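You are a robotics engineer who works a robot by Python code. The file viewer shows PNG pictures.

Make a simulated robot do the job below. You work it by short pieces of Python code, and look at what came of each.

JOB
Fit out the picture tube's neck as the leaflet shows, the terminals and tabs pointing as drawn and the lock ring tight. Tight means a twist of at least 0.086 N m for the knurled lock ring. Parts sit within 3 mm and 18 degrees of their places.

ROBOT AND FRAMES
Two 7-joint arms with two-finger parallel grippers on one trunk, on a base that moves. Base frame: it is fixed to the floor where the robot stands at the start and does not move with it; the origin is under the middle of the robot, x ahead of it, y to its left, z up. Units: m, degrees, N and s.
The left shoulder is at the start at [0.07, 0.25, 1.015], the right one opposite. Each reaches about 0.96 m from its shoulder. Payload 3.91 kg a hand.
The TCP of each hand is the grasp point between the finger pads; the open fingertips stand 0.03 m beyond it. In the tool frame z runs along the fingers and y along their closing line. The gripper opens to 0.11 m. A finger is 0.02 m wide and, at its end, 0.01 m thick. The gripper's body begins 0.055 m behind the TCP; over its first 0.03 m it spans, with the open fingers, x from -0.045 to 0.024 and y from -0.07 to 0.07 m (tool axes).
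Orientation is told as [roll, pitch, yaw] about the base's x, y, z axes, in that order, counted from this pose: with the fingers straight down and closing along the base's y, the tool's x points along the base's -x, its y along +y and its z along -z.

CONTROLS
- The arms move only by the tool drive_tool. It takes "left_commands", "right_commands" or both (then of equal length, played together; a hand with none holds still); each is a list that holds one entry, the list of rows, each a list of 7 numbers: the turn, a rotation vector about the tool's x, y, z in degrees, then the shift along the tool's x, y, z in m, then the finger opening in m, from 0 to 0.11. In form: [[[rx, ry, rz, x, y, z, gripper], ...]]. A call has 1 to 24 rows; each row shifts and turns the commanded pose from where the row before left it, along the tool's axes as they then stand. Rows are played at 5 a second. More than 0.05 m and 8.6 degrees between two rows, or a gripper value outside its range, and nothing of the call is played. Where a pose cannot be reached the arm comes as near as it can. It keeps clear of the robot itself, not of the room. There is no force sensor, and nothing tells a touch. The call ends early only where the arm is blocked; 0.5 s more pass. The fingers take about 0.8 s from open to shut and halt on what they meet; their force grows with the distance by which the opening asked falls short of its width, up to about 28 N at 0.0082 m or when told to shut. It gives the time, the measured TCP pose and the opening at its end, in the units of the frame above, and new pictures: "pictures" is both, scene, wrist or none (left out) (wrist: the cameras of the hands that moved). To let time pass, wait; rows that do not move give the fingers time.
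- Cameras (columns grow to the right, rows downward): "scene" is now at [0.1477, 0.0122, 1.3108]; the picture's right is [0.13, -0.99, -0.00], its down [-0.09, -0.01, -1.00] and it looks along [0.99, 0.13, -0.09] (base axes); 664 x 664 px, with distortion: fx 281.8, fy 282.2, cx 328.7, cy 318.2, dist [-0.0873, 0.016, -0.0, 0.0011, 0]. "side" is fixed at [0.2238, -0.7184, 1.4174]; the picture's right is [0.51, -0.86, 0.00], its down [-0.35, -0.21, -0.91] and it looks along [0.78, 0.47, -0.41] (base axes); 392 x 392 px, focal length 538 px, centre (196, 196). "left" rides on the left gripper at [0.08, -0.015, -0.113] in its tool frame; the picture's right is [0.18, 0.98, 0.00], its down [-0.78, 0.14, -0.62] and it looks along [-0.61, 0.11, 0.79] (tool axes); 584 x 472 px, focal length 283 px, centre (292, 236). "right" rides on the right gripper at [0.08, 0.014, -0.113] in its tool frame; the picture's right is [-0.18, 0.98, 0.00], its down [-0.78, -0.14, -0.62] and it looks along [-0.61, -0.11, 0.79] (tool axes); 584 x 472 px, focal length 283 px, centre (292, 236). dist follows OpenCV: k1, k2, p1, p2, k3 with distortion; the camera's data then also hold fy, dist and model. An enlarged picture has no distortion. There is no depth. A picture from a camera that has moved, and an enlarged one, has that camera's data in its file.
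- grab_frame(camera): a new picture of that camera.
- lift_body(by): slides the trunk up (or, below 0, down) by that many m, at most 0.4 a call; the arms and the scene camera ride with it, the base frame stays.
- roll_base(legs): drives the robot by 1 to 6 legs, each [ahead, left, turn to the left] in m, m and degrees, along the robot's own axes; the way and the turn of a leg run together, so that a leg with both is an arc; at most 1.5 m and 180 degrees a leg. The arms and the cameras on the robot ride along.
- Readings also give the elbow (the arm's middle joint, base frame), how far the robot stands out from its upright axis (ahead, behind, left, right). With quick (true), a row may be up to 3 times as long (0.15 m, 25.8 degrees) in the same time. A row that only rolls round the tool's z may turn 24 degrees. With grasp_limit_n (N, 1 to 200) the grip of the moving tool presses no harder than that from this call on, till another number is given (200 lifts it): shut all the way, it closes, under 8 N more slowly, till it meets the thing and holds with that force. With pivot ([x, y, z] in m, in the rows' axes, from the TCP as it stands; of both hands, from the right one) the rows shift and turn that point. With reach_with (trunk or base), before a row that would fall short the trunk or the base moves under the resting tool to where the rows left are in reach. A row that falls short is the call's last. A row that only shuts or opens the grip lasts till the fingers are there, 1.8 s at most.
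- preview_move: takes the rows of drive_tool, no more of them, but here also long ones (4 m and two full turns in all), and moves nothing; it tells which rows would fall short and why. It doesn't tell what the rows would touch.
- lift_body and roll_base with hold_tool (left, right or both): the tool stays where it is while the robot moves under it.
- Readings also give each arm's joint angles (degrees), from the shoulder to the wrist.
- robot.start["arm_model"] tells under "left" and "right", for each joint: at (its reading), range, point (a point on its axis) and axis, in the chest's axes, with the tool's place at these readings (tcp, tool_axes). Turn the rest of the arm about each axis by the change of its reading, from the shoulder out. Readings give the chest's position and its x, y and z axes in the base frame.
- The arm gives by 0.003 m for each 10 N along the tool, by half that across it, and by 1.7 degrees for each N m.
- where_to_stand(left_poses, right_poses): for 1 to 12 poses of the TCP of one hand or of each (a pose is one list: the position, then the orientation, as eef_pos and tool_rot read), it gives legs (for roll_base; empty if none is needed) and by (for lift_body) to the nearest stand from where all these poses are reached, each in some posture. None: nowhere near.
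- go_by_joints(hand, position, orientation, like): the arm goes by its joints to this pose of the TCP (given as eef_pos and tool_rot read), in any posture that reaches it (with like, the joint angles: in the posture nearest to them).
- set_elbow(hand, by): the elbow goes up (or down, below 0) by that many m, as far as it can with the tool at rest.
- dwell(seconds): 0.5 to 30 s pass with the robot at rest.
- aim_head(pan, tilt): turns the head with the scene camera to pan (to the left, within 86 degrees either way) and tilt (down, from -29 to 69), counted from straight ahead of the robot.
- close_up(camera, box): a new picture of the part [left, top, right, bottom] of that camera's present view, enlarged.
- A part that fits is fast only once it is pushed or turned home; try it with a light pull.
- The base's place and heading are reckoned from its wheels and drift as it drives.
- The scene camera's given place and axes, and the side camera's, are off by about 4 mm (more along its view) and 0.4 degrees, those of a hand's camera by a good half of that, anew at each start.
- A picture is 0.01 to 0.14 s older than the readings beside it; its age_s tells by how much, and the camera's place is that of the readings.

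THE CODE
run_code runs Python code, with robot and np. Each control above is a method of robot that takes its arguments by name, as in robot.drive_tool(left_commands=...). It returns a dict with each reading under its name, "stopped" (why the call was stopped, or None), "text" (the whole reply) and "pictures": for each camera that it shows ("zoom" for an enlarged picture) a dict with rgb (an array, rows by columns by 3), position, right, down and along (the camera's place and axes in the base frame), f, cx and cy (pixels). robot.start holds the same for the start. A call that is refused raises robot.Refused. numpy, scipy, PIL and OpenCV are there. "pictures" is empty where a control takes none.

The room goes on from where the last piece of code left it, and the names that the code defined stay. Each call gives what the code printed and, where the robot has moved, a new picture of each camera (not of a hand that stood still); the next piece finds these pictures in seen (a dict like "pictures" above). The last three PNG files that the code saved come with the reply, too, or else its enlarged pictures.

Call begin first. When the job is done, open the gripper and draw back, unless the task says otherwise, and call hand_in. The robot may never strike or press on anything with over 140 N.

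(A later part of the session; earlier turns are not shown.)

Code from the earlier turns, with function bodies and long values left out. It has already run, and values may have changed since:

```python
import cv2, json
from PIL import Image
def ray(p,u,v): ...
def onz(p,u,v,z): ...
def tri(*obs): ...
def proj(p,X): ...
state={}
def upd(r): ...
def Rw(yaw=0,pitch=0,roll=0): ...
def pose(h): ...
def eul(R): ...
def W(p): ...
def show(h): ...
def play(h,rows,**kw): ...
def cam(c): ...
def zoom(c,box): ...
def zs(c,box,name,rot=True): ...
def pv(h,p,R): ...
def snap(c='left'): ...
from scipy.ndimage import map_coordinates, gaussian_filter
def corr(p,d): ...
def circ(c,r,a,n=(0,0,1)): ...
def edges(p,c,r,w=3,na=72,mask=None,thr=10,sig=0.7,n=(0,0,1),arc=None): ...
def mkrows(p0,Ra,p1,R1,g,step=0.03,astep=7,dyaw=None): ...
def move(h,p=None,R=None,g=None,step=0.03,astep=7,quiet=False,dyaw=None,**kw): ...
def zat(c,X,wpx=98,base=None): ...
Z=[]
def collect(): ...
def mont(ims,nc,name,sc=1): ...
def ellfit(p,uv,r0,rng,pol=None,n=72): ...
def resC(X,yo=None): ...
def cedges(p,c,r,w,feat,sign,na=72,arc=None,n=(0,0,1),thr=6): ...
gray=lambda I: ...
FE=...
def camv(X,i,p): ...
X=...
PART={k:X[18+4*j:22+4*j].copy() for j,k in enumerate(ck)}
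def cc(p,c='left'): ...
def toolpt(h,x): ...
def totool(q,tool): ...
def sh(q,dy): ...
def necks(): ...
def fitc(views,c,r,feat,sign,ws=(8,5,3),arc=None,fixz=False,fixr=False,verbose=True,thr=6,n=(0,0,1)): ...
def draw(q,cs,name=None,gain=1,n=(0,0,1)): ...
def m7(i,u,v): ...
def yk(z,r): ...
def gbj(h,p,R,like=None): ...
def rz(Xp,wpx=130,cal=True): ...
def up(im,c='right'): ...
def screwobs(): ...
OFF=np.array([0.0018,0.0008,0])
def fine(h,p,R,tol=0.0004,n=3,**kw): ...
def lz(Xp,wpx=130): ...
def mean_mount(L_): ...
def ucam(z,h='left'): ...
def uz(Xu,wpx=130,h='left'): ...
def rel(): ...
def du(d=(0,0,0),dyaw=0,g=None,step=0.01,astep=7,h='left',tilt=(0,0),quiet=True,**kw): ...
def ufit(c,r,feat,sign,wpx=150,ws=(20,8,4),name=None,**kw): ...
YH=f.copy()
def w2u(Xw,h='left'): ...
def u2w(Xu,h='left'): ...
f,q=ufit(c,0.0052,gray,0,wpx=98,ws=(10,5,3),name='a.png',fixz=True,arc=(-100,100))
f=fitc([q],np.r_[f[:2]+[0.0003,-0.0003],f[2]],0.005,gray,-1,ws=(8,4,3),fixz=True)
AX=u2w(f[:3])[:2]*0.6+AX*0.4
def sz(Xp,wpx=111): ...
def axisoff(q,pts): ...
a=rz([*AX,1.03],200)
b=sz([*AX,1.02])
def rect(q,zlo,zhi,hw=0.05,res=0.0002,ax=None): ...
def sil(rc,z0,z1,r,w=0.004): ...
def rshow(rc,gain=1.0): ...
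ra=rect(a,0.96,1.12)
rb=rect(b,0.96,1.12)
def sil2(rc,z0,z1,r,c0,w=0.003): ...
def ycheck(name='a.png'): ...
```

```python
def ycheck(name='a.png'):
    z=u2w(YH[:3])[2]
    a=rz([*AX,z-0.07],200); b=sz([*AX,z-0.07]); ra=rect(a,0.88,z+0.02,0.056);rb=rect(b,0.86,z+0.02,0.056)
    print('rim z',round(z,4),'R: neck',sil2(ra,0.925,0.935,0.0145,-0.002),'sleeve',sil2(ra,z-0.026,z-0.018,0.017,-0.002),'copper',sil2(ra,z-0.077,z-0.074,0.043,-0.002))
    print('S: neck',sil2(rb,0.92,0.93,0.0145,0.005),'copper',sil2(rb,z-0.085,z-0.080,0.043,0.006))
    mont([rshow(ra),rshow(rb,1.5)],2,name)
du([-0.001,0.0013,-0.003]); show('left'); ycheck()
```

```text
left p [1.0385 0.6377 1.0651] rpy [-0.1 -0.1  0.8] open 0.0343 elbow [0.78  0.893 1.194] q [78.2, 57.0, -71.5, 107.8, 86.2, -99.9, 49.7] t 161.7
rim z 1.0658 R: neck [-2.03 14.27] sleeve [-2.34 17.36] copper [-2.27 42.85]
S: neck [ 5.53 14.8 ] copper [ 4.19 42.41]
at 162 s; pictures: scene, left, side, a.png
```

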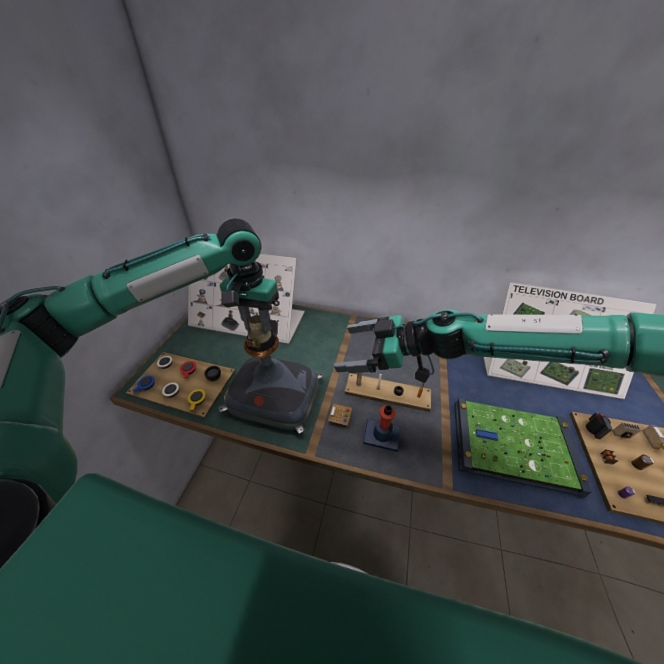

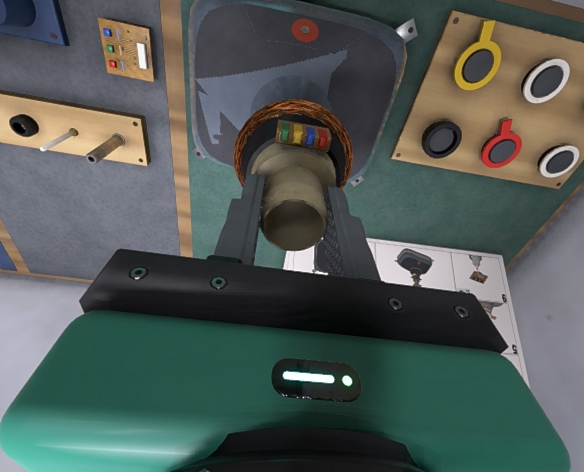

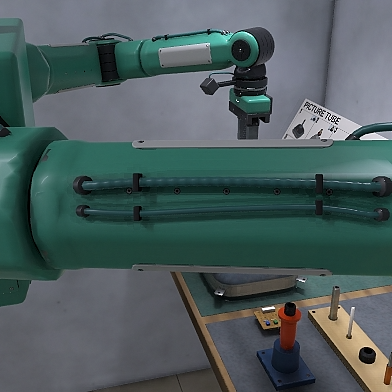

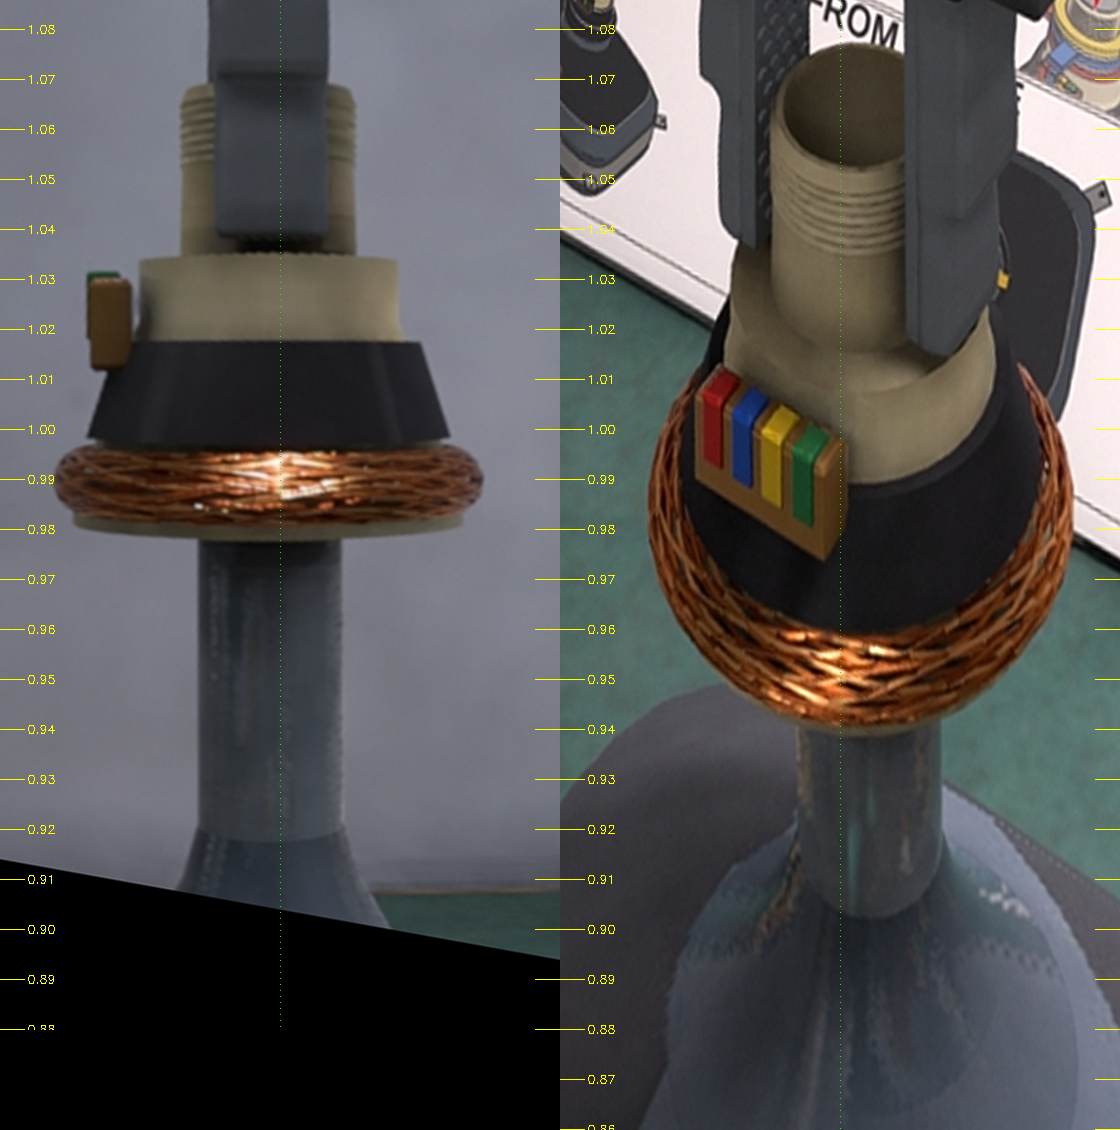

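```python
def held():
    q=uz(YH[:3],180); f=fitc([q],np.r_[0.0011,-0.0003,-0.0333],0.026,gray,0,ws=(10,5,3),arc=(130,230),fixr=True,verbose=False); return (f[:3]*1000).round(2)
print(held())
for i in range(3):
    du([0,-0.0005 if i==0 else 0,-0.005],step=0.002); show('left'); print(held())
ycheck()
```

```text
[  1.28  -0.28 -33.6 ]
left p [1.0395 0.6362 1.0604] rpy [0.  0.  0.6] open 0.0343 elbow [0.781 0.896 1.192] q [77.8, 56.8, -71.6, 107.7, 85.8, -99.5, 49.8] t 162.6
[  1.28  -0.28 -33.59]
left p [1.0404 0.6366 1.0555] rpy [-0.1  0.2  0.8] open 0.0343 elbow [0.78  0.897 1.189] q [77.3, 56.7, -71.8, 107.6, 85.5, -99.1, 49.7] t 163.6
[  1.28  -0.28 -33.59]
left p [1.04   0.6369 1.0511] rpy [-0.3  0.2  0.7] open 0.0343 elbow [0.777 0.895 1.188] q [76.8, 56.8, -71.9, 107.4, 85.3, -98.6, 49.4] t 164.5
[  1.18  -0.28 -33.38]
rim z 1.0518 R: neck [-3.07 14.25] sleeve [-2.47 17.38] copper [-2.79 42.95]
S: neck [ 5.54 14.81] copper [ 4.72 41.59]
at 165 s; pictures: scene, left, side, a.png
```

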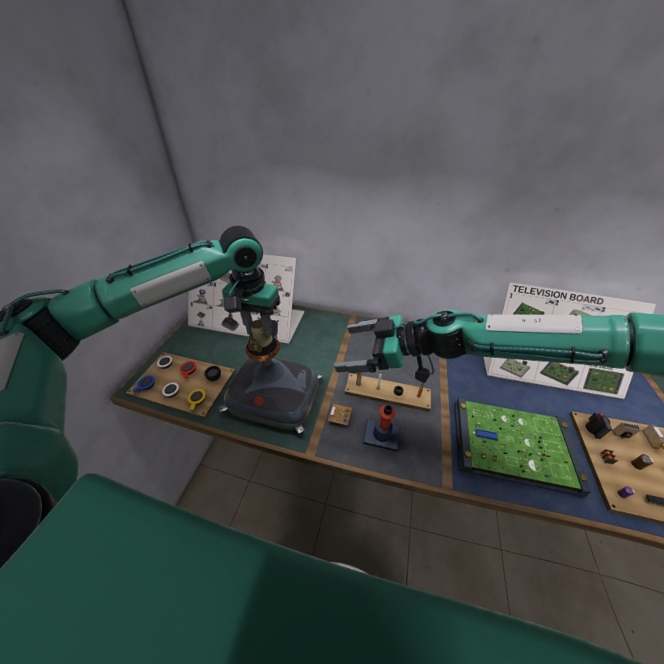

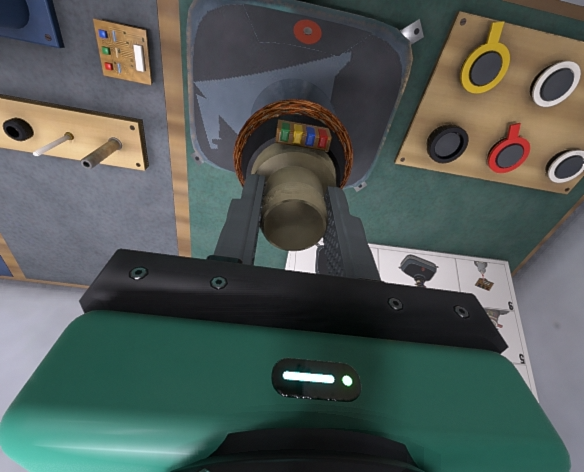

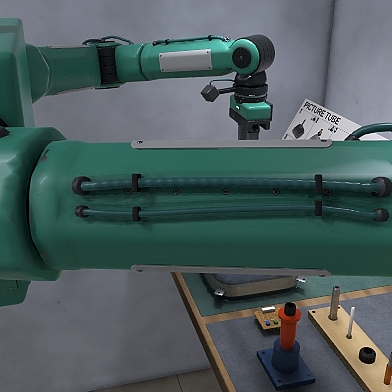

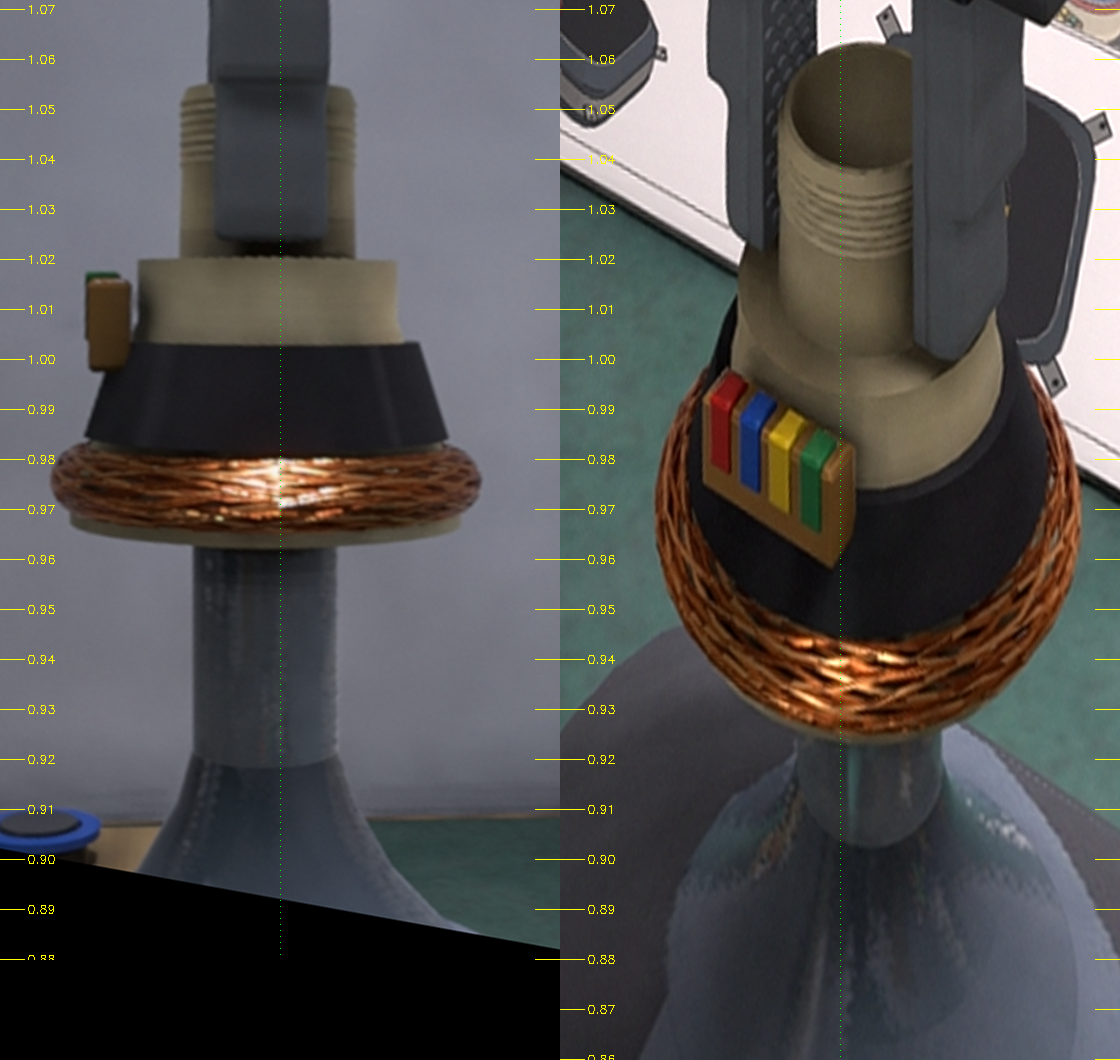

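```python
for i in range(4):
    du([-0.0004 if i==0 else 0,0,-0.015],step=0.003); show('left'); h=held(); print(h)
    if abs(h[2]+33.5)>1.2: break
ycheck()
```

```text
left p [1.0404 0.6354 1.0337] rpy [-0.1 -0.1  0.8] open 0.0343 elbow [0.775 0.896 1.186] q [75.3, 57.1, -72.4, 107.9, 83.8, -97.0, 49.5] t 166.0
[  1.17  -0.28 -33.41]
left p [1.0397 0.6365 1.0215] rpy [-0.1  0.1  0.8] open 0.0343 elbow [0.776 0.899 1.178] q [74.0, 57.0, -72.9, 107.7, 82.7, -95.8, 49.3] t 167.3
[  1.18  -0.28 -33.43]
left p [1.0385 0.6367 1.0051] rpy [-0.1 -0.2  0.9] open 0.0343 elbow [0.776 0.898 1.17 ] q [72.5, 57.1, -73.4, 107.7, 81.3, -94.3, 49.3] t 168.7
[  1.28  -0.25 -33.75]
left p [1.0384 0.6351 0.9921] rpy [-0.1  0.   0.9] open 0.0343 elbow [0.774 0.898 1.166] q [71.4, 56.9, -73.8, 107.2, 80.3, -93.2, 48.9] t 170.0
[  1.26  -0.26 -33.69]
rim z 0.9928 R: neck [-1.84 17.27] sleeve [-3.25 17.32] copper [-3.35 42.95]
S: neck [ 6.6 15.7] copper [ 5.96 40.54]
at 170 s; pictures: scene, left, side, a.png
```

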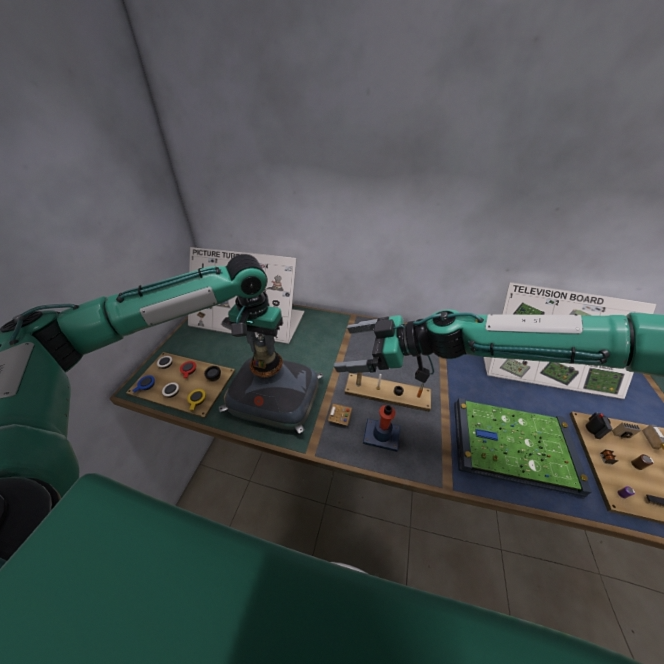

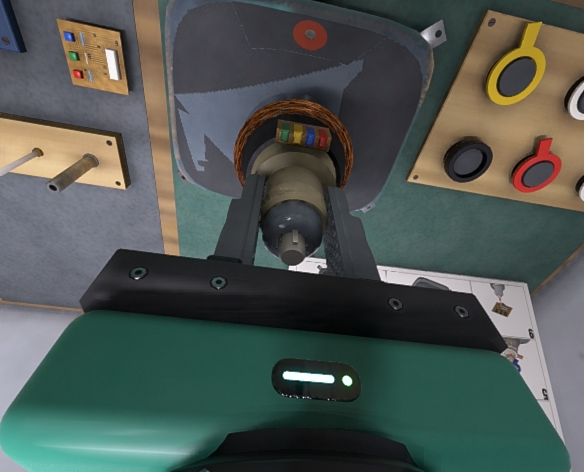

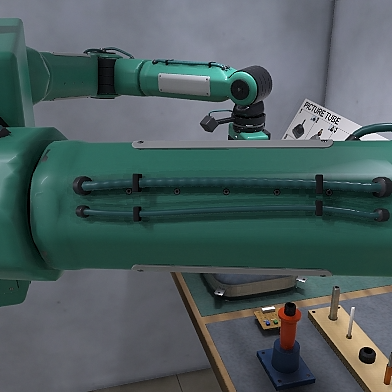

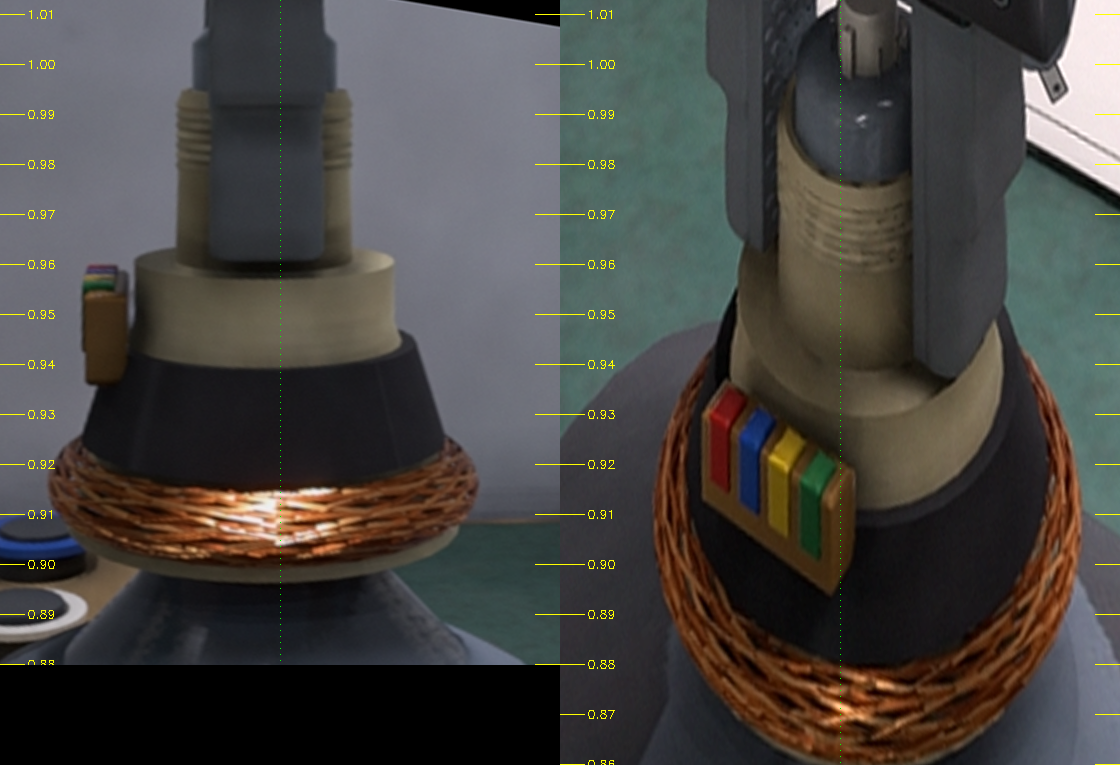

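```python
zc=0.9915
for i in range(8):
    du([0,0,-0.003],step=0.0015); zc-=0.003; p,R=pose('left'); h=held(); print(round(zc,4),p,h)
    if p[2]-zc>0.0028 or h[2]>-32.3: break
ycheck()
```

```text
0.9885 [1.0391 0.6359 0.988 ] [  1.27  -0.26 -33.72]
0.9855 [1.0394 0.6357 0.9849] [  1.28  -0.25 -33.76]
0.9825 [1.0397 0.6357 0.9827] [  1.17  -0.28 -33.42]
0.9795 [1.0392 0.636  0.9798] [  1.26  -0.26 -33.69]
0.9765 [1.0406 0.6346 0.9774] [  1.3   -0.24 -33.72]
0.9735 [1.0406 0.6347 0.9774] [  1.3   -0.26 -33.67]
rim z 0.9781 R: neck [ 0.16 15.12] sleeve [-3.12 17.31] copper [-2.37 42.45]
S: neck [ 5.11 17.55] copper [ 6.64 40.53]
at 174 s; pictures: scene, left, side, a.png
```

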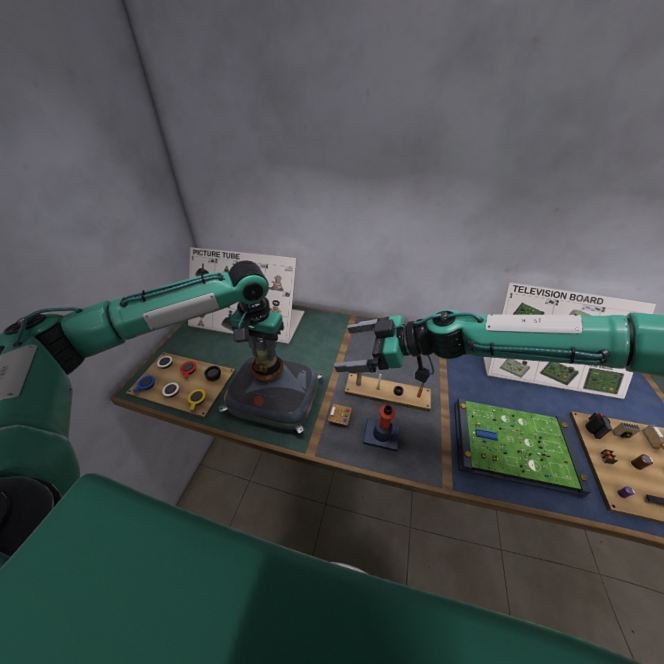

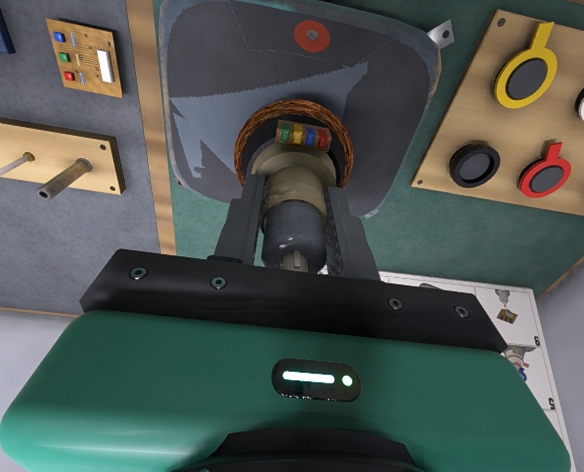

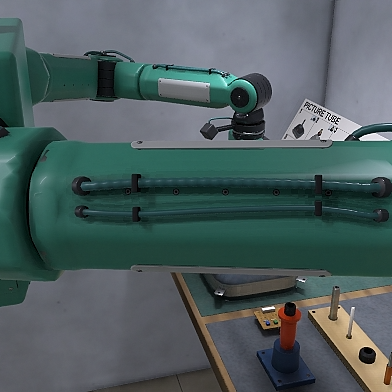

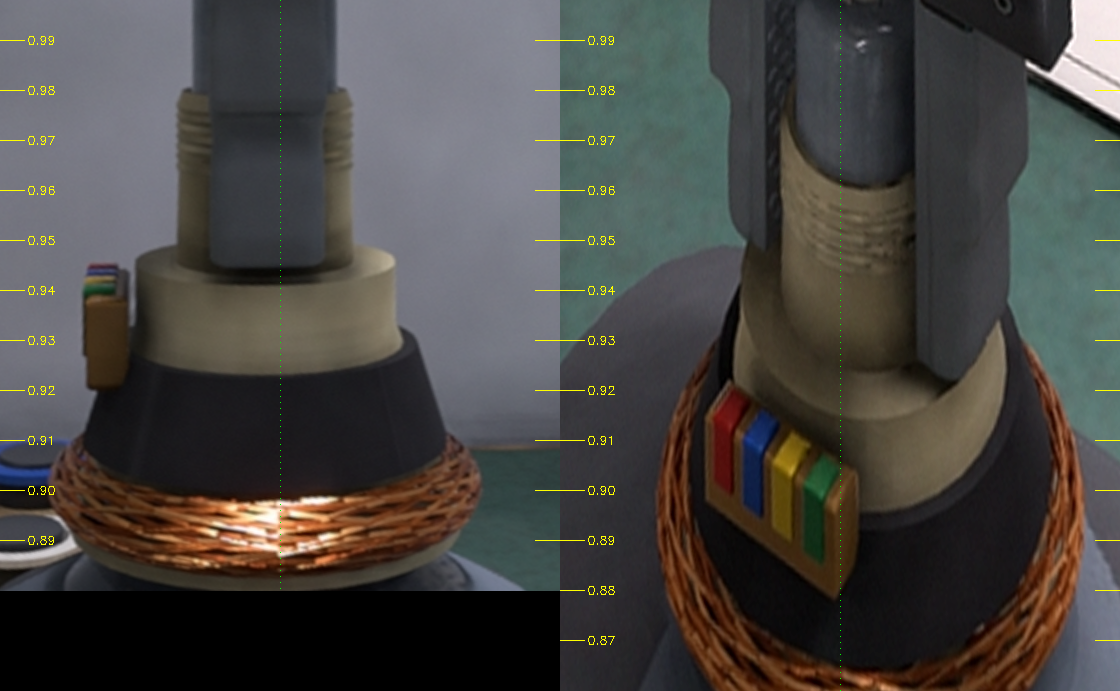

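```python
def anode():
    c=w2u([AX[0]-0.0742,AX[1]-0.0009,0.8516]); q=uz(c,98); I=q['rgb'].astype(float); m=((I[...,0]-I[...,1])>35).astype(np.uint8)
    cs,_=cv2.findContours(m,cv2.RETR_EXTERNAL,cv2.CHAIN_APPROX_NONE); c_=max(cs,key=len); e=cv2.fitEllipse(c_)
    return (onz(q,*e[0],c[2])[:2]*1000).round(2), round(float(np.sqrt(e[1][0]*e[1][1])),2)
print(anode())
for d in(-0.003,-0.002,0.003,0.003,0.002):
    du([0,0,d],step=0.0015); zc+=d; p,R=pose('left'); print(round(zc,4),p,eul(R).round(2),held(),anode())
```

```text
(array([-73.46,  -0.36]), 199.06)
0.9705 [1.0406 0.6345 0.9774] [-0.  -0.1  0.8] [  1.29  -0.24 -33.67] (array([-73.48,  -0.31]), 199.02)
0.9685 [1.0406 0.6347 0.9773] [-0.1 -0.1  0.8] [  1.27  -0.23 -33.65] (array([-73.63,  -0.28]), 199.21)
0.9715 [1.0406 0.6345 0.9773] [-0.1 -0.2  0.8] [  1.15  -0.25 -33.34] (array([-73.84,  -0.22]), 199.65)
0.9745 [1.0406 0.6347 0.9773] [-0.1 -0.2  0.8] [  1.24  -0.23 -33.56] (array([-73.84,  -0.23]), 199.82)
0.9765 [1.0405 0.6346 0.9773] [-0.1 -0.2  0.8] [  1.25  -0.24 -33.6 ] (array([-73.83,  -0.23]), 199.59)
at 177 s; pictures: scene, side, 389_zoom.png, 391_zoom.png, 392_zoom.png
```

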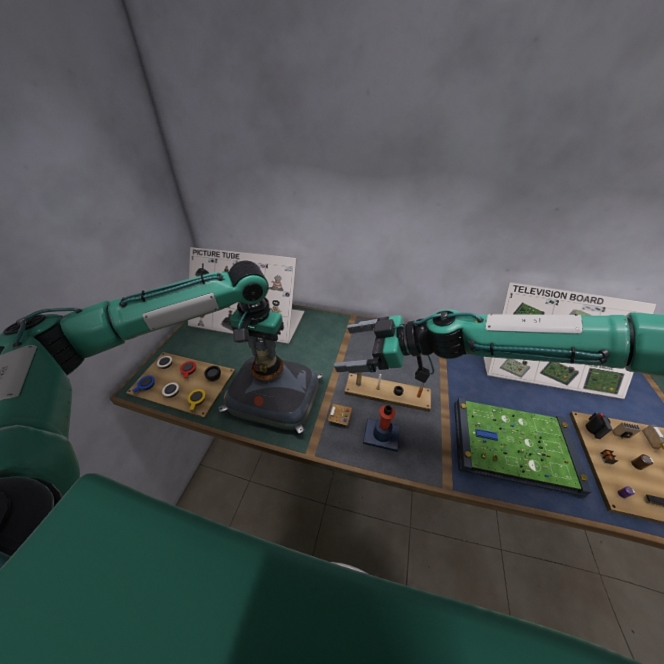

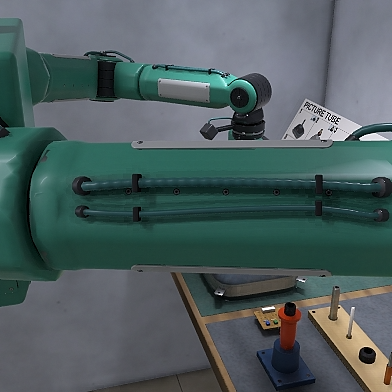

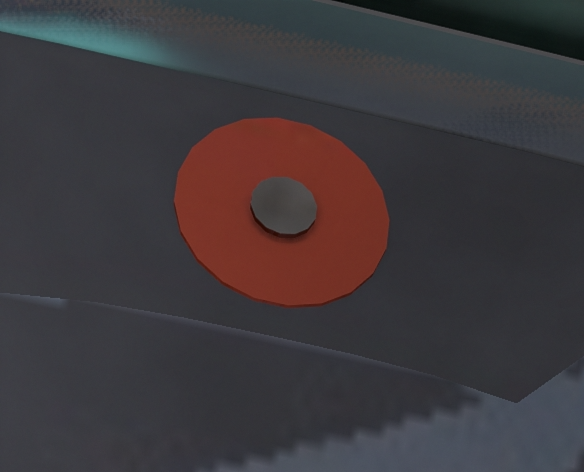

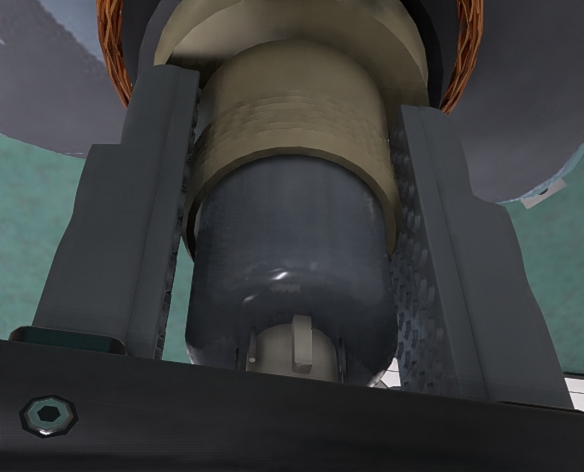

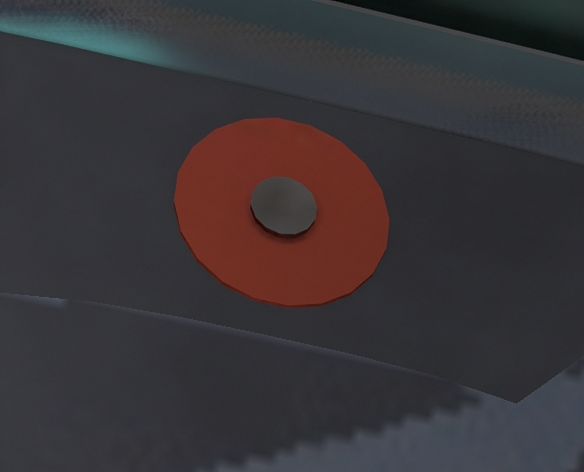

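```python
for d in(0.002,0.0015):
    du([0,0,d],step=0.0015); zc+=d; p,R=pose('left'); print(round(zc,4),p,eul(R).round(2),held(),anode())
```

```text
0.9785 [1.0406 0.6347 0.9773] [-0.1 -0.2  0.8] [  1.25  -0.24 -33.59] (array([-73.82,  -0.23]), 199.76)
0.98 [1.0406 0.6347 0.9773] [-0.1 -0.1  0.8] [  1.26  -0.24 -33.56] (array([-73.68,  -0.21]), 199.57)
at 178 s; pictures: scene, side, 396_zoom.png, 398_zoom.png, 399_zoom.png
```

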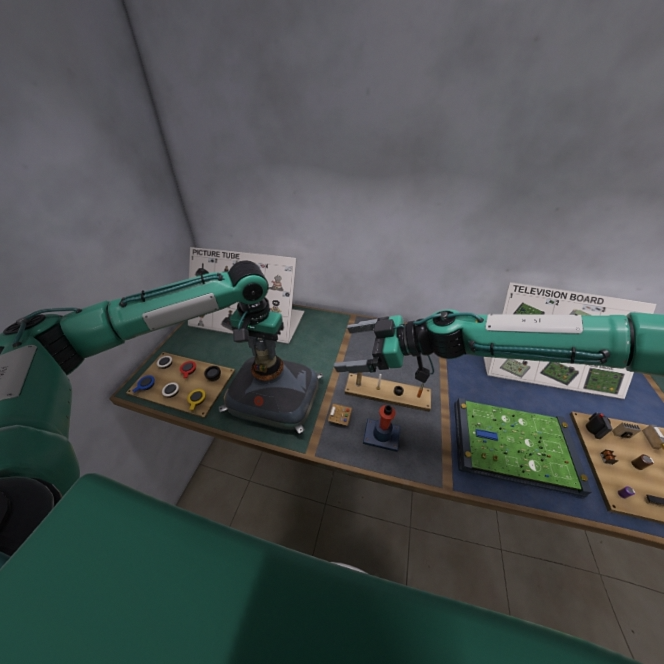

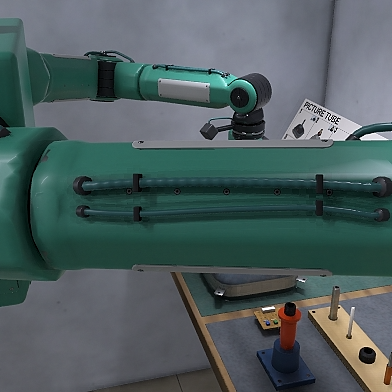

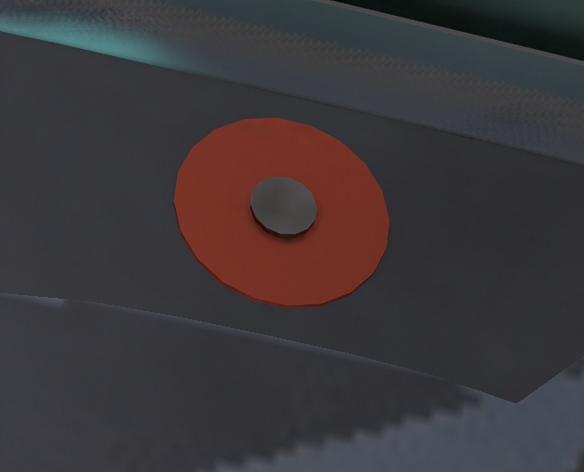

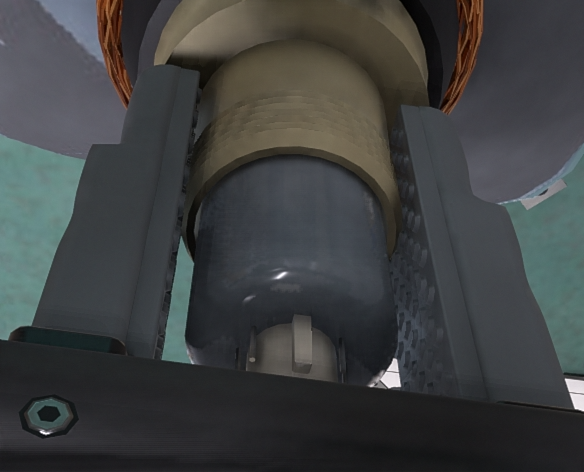

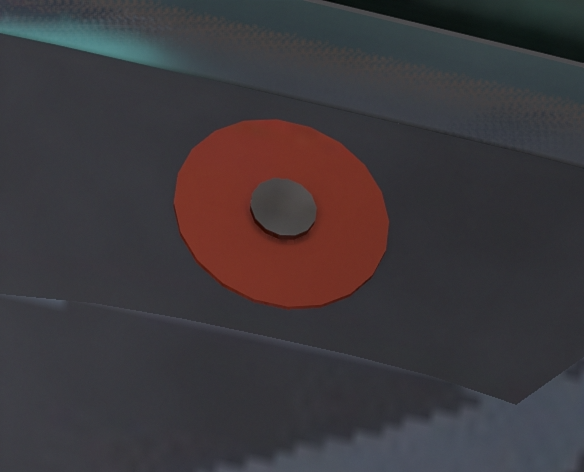

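```python
du([0,0,-0.003]); du(g=0.07); du([0,0,0.10],step=0.015); show('left')
a=rz([*AX,0.96],170); ra=rect(a,0.88,1.03,0.056)
c=w2u([*AX,0.95]); q=uz(c,150)
mont([rshow(ra),q['rgb']],2,'a.png')
```

```text
left p [1.0393 0.6369 1.0737] rpy [-0.  -0.1  0.8] open 0.0702 elbow [0.782 0.895 1.186] q [78.3, 56.3, -68.6, 107.3, 86.9, -102.7, 49.9] t 181.3
at 181 s; pictures: scene, left, side, a.png
```

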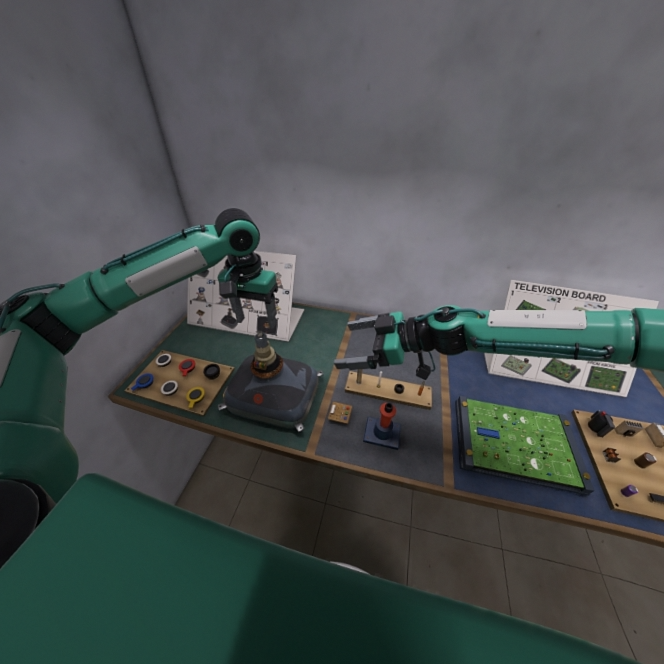

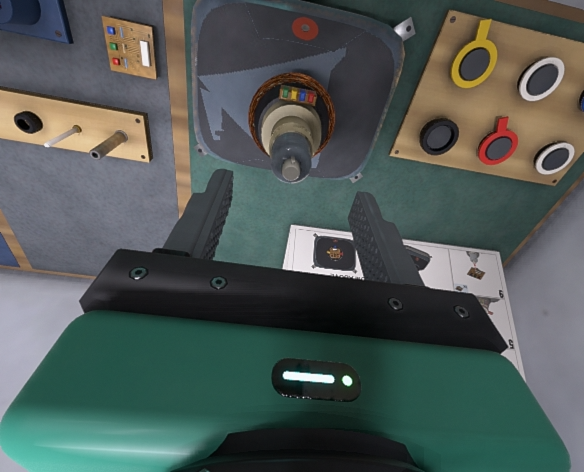

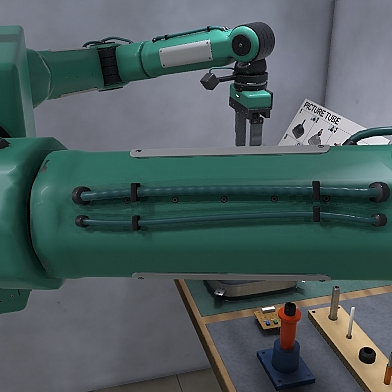

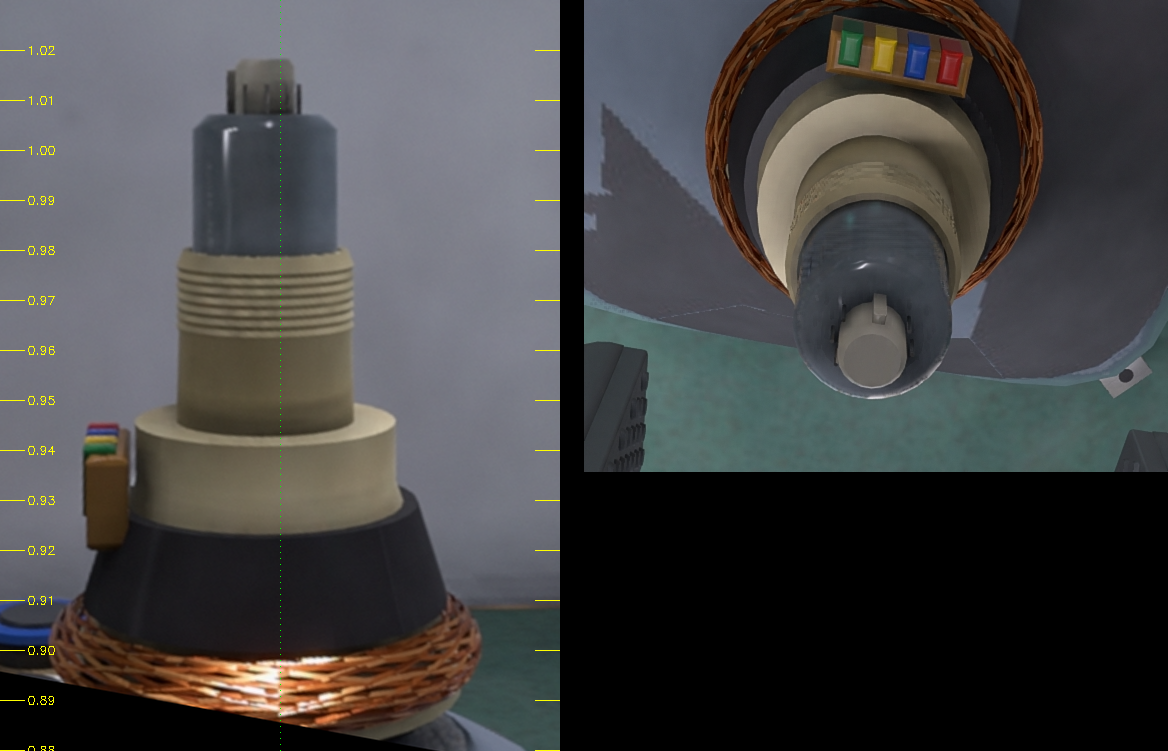

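```python
def ortho(q,c,z,hw=0.05,res=0.0002):
    xs=np.arange(hw,-hw,-res)-res/2; Xg,Yg=np.meshgrid(xs,xs,indexing='ij')   # up = +x, left = +y
    P=np.c_[c[0]+Xg.ravel(),c[1]+Yg.ravel(),np.full(Xg.size,z)]; uv=proj(q,P).reshape(*Xg.shape,2).astype(np.float32)-0.5
    return cv2.remap(q['rgb'],uv[...,0],uv[...,1],cv2.INTER_CUBIC),Xg,Yg
def tabdir(q,c,z,feat,name=None):
    im,Xg,Yg=ortho(q,c,z); F=feat(im.astype(float)); r=np.hypot(Xg,Yg); ref=np.median(F[(r>0.020)&(r<0.024)&(im.sum(2)>0)]); band=(r>0.029)&(r<0.039)&(im.sum(2)>0); bg=np.median(F[band])
    m=(band&(F>(ref*0.65+bg*0.35))).astype(np.uint8); n,lab,st,_=cv2.connectedComponentsWithStats(m); k=1+np.argmax(st[1:,4]); m=lab==k
    if name: im=im.copy(); im[m&((np.indices(m.shape).sum(0)%6)==0)]=(0,255,0); Image.fromarray(im).save(name)
    return float(np.degrees(np.arctan2(Yg[m].mean(),Xg[m].mean())))
FE['red']=lambda I:(I[...,0]-I[...,1])/(I.sum(2)+30)*400
FE['blue']=lambda I:(I[...,2]-I[...,0])/(I.sum(2)+30)*400
FE['yellow']=lambda I:(I[...,1]-I[...,2])/(I.sum(2)+30)*600
for k in('red','blue','yellow'):
    print(k,[round(tabdir(camv(X,i,Z[i][k]),PART[k][:2]-OFF[:2],PART[k][2],FE[k]),1) for i in (2,3,4,5,6) if k in Z[i]])
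move('left',[1.04,0.85,1.08],Rw(0.6))
move('left',np.r_[PART['red'][:2],0.86],Rw(10))
c=w2u(PART['red'][:3]); f,q=ufit(c,0.026,FE['red'],-1,wpx=200,ws=(16,8,4),fixr=True,arc=(-110,110)); print(u2w(f[:3]))
fi=fitc([q],f[:3],0.018,FE['red'],1,ws=(10,5,3),fixz=True,arc=(100,260))
draw(q,[f,fi,f-[0,0,0.004,0]],'a.png'); print(tabdir(q,f[:2],f[2],FE['red'],'b.png'))
```

```text
red [-155.1, -155.2, -154.7, -153.7, -154.2]
blue [161.5, 162.4, 161.2]
yellow [-168.7, -165.5, -165.3, -164.3, -164.7]
left p [1.0403 0.8498 1.0826] rpy [0.1 0.  0.3] open 0.0702 elbow [0.688 0.948 1.201] q [74.0, 71.9, -62.6, 93.1, 85.4, -102.4, 19.3] t 183.5
left p [1.0509 0.9489 0.8581] rpy [-0.2  0.3 10.2] open 0.0702 elbow [0.689 0.938 1.136] q [56.8, 69.0, -68.8, 72.4, 82.3, -77.0, 11.9] t 185.9
fit [ 0.0013 -0.0034 -0.0726  0.026 ] [(72, 0.04)]
[1.0525 0.9454 0.7855]
fit [ 0.0008 -0.0036 -0.0726  0.0178] [(69, 0.11)]
-165.40159934823663
at 186 s; pictures: scene, left, side, a.png, b.png
```

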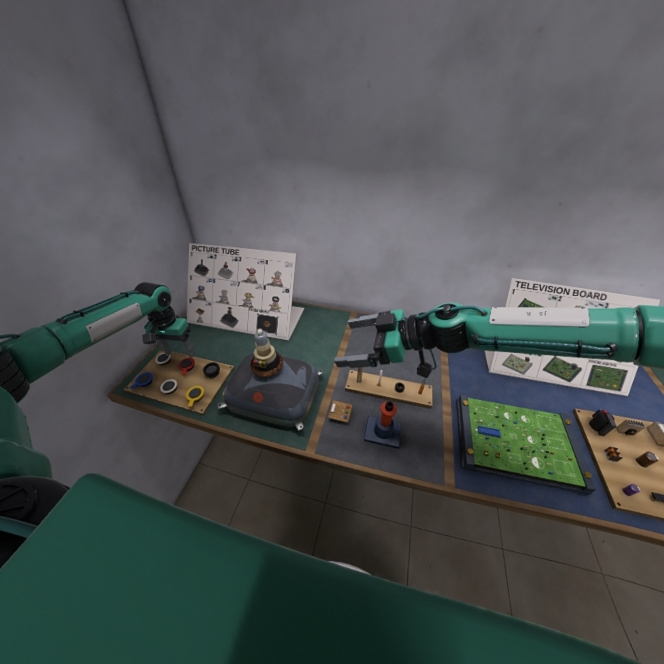

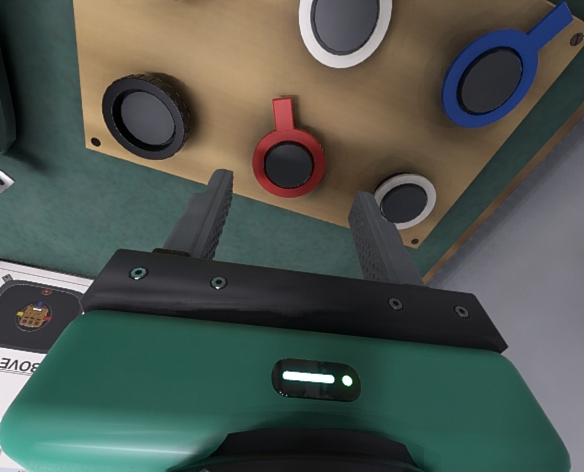

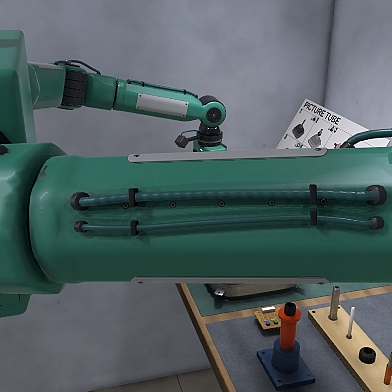

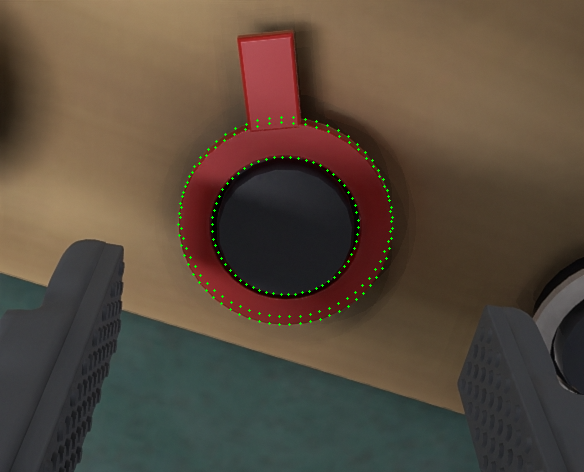

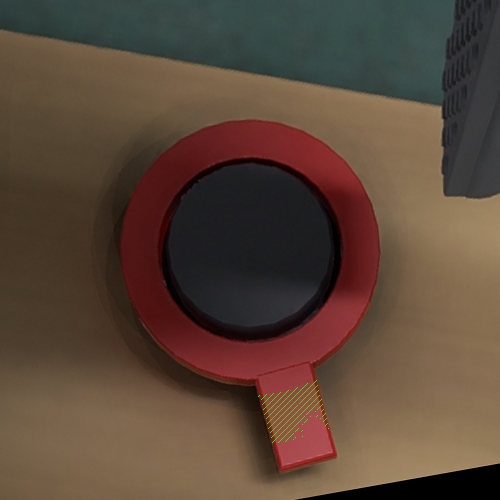

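```python
RAD={'red':0.026,'blue':0.026,'yellow':0.026,'w1':0.0245,'w2':0.0245}
FE['w1']=FE['w2']=lambda I:I[...,2]
def ringfit(k,c,ws=(16,8,4),name=None,verbose=True,wpx=None,**kw):
    wpx=wpx or (200 if c[2]<-0.04 else 230)
    f,q=ufit(c,RAD[k],FE[k],-1,wpx=wpx,ws=ws,fixr=True,arc=(-110,110),verbose=verbose,**kw)
    if name: draw(q,[f],name)
    return f,q
du([f[0],f[1],-0.025],dyaw=14.6,g=0.066)
f,q=ringfit('red',[0,0,f[2]+0.025])
du([f[0],f[1],f[2]+0.0235],step=0.005)
f,q=ringfit('red',[0,0,-0.0235],name='a.png'); show('left')
```

```text
fit [-0.001   0.0019 -0.0487  0.026 ] [(72, 0.05)]
fit [-0.0003  0.0015 -0.0233  0.026 ] [(72, 0.05)]
left p [1.0533 0.9445 0.8089] rpy [ 0.1  0.1 25. ] open 0.0662 elbow [0.695 0.931 1.117] q [52.7, 65.9, -68.7, 68.9, 81.0, -72.4, 26.1] t 188.9
at 189 s; pictures: scene, left, side, a.png
```

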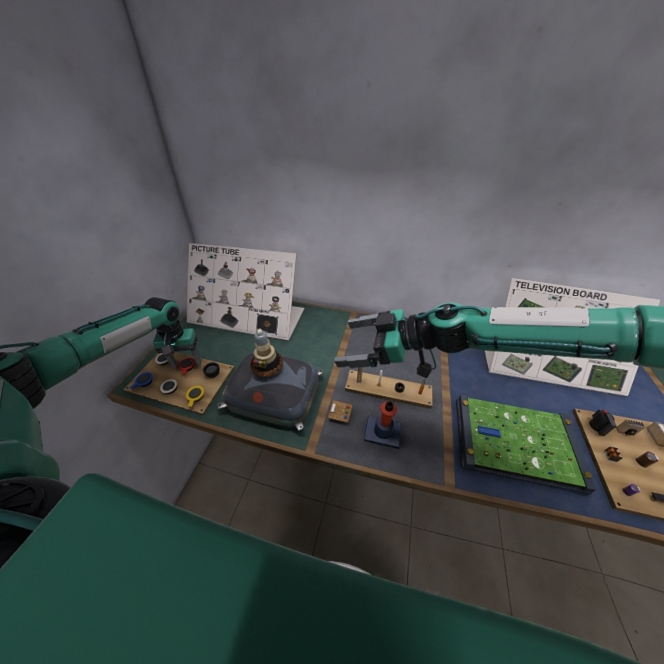

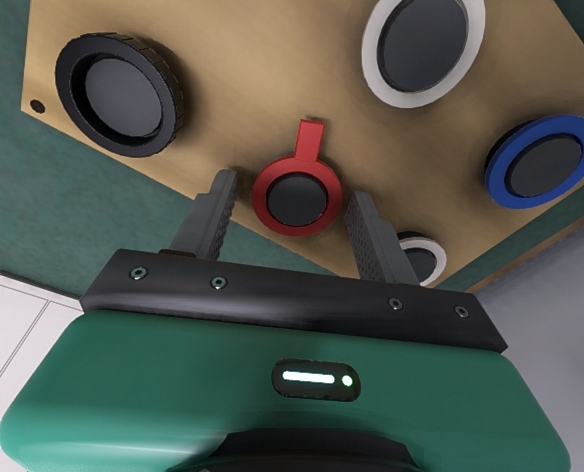

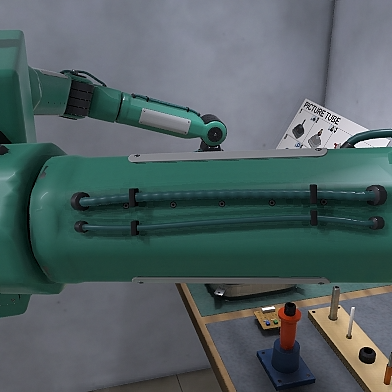

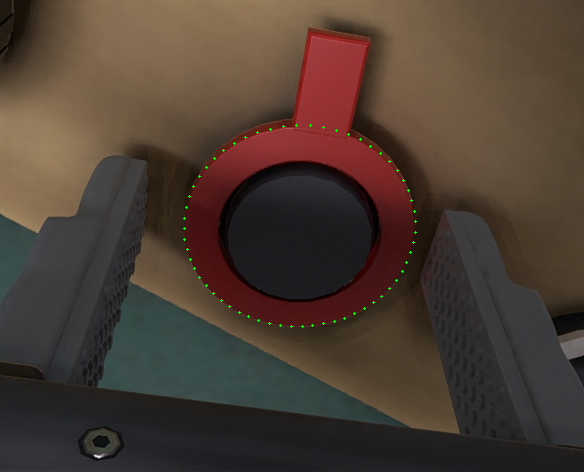

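```python
def centre(k,tgt,tol=0.0007,n=4,fit=None):
    f=np.array(tgt,float)
    for i in range(n+1):
        f,q=(fit or ringfit)(k,f[:3]); e=f[:3]-tgt
        if (abs(e[0])<tol*1.5 and abs(e[1])<tol and abs(e[2])<tol) or i==n: break
        du(e*0.7); f=f[:3]-e*0.7
    return f,q
f,q=centre('red',np.array([0.0005,-0.0003,-0.0235]))
du(g=0.056); du(g=0,grasp_limit_n=15); print(state['left_opening'])
f,q=ringfit('red',f[:3]); du([0,0,0.012],step=0.003); du([0,0,0.04]); RH,q=ringfit('red',f[:3],name='a.png'); print(tabdir(q,RH[:2],RH[2],FE['red'])); show('left')
```

```text
fit [-0.0002  0.0015 -0.0233  0.026 ] [(72, 0.05)]
fit [ 0.0004 -0.0003 -0.0239  0.026 ] [(72, 0.05)]
0.0497
fit [ 0.0003 -0.0001 -0.0241  0.026 ] [(72, 0.06)]
fit [ 0.0005 -0.     -0.0243  0.026 ] [(72, 0.06)]
-179.2046181254043
left p [1.0517 0.9441 0.863 ] rpy [-0.2  0.3 25. ] open 0.0497 elbow [0.688 0.941 1.135] q [55.6, 68.9, -66.5, 73.3, 81.3, -78.1, 27.4] t 193.5
at 194 s; pictures: scene, left, side, a.png
```

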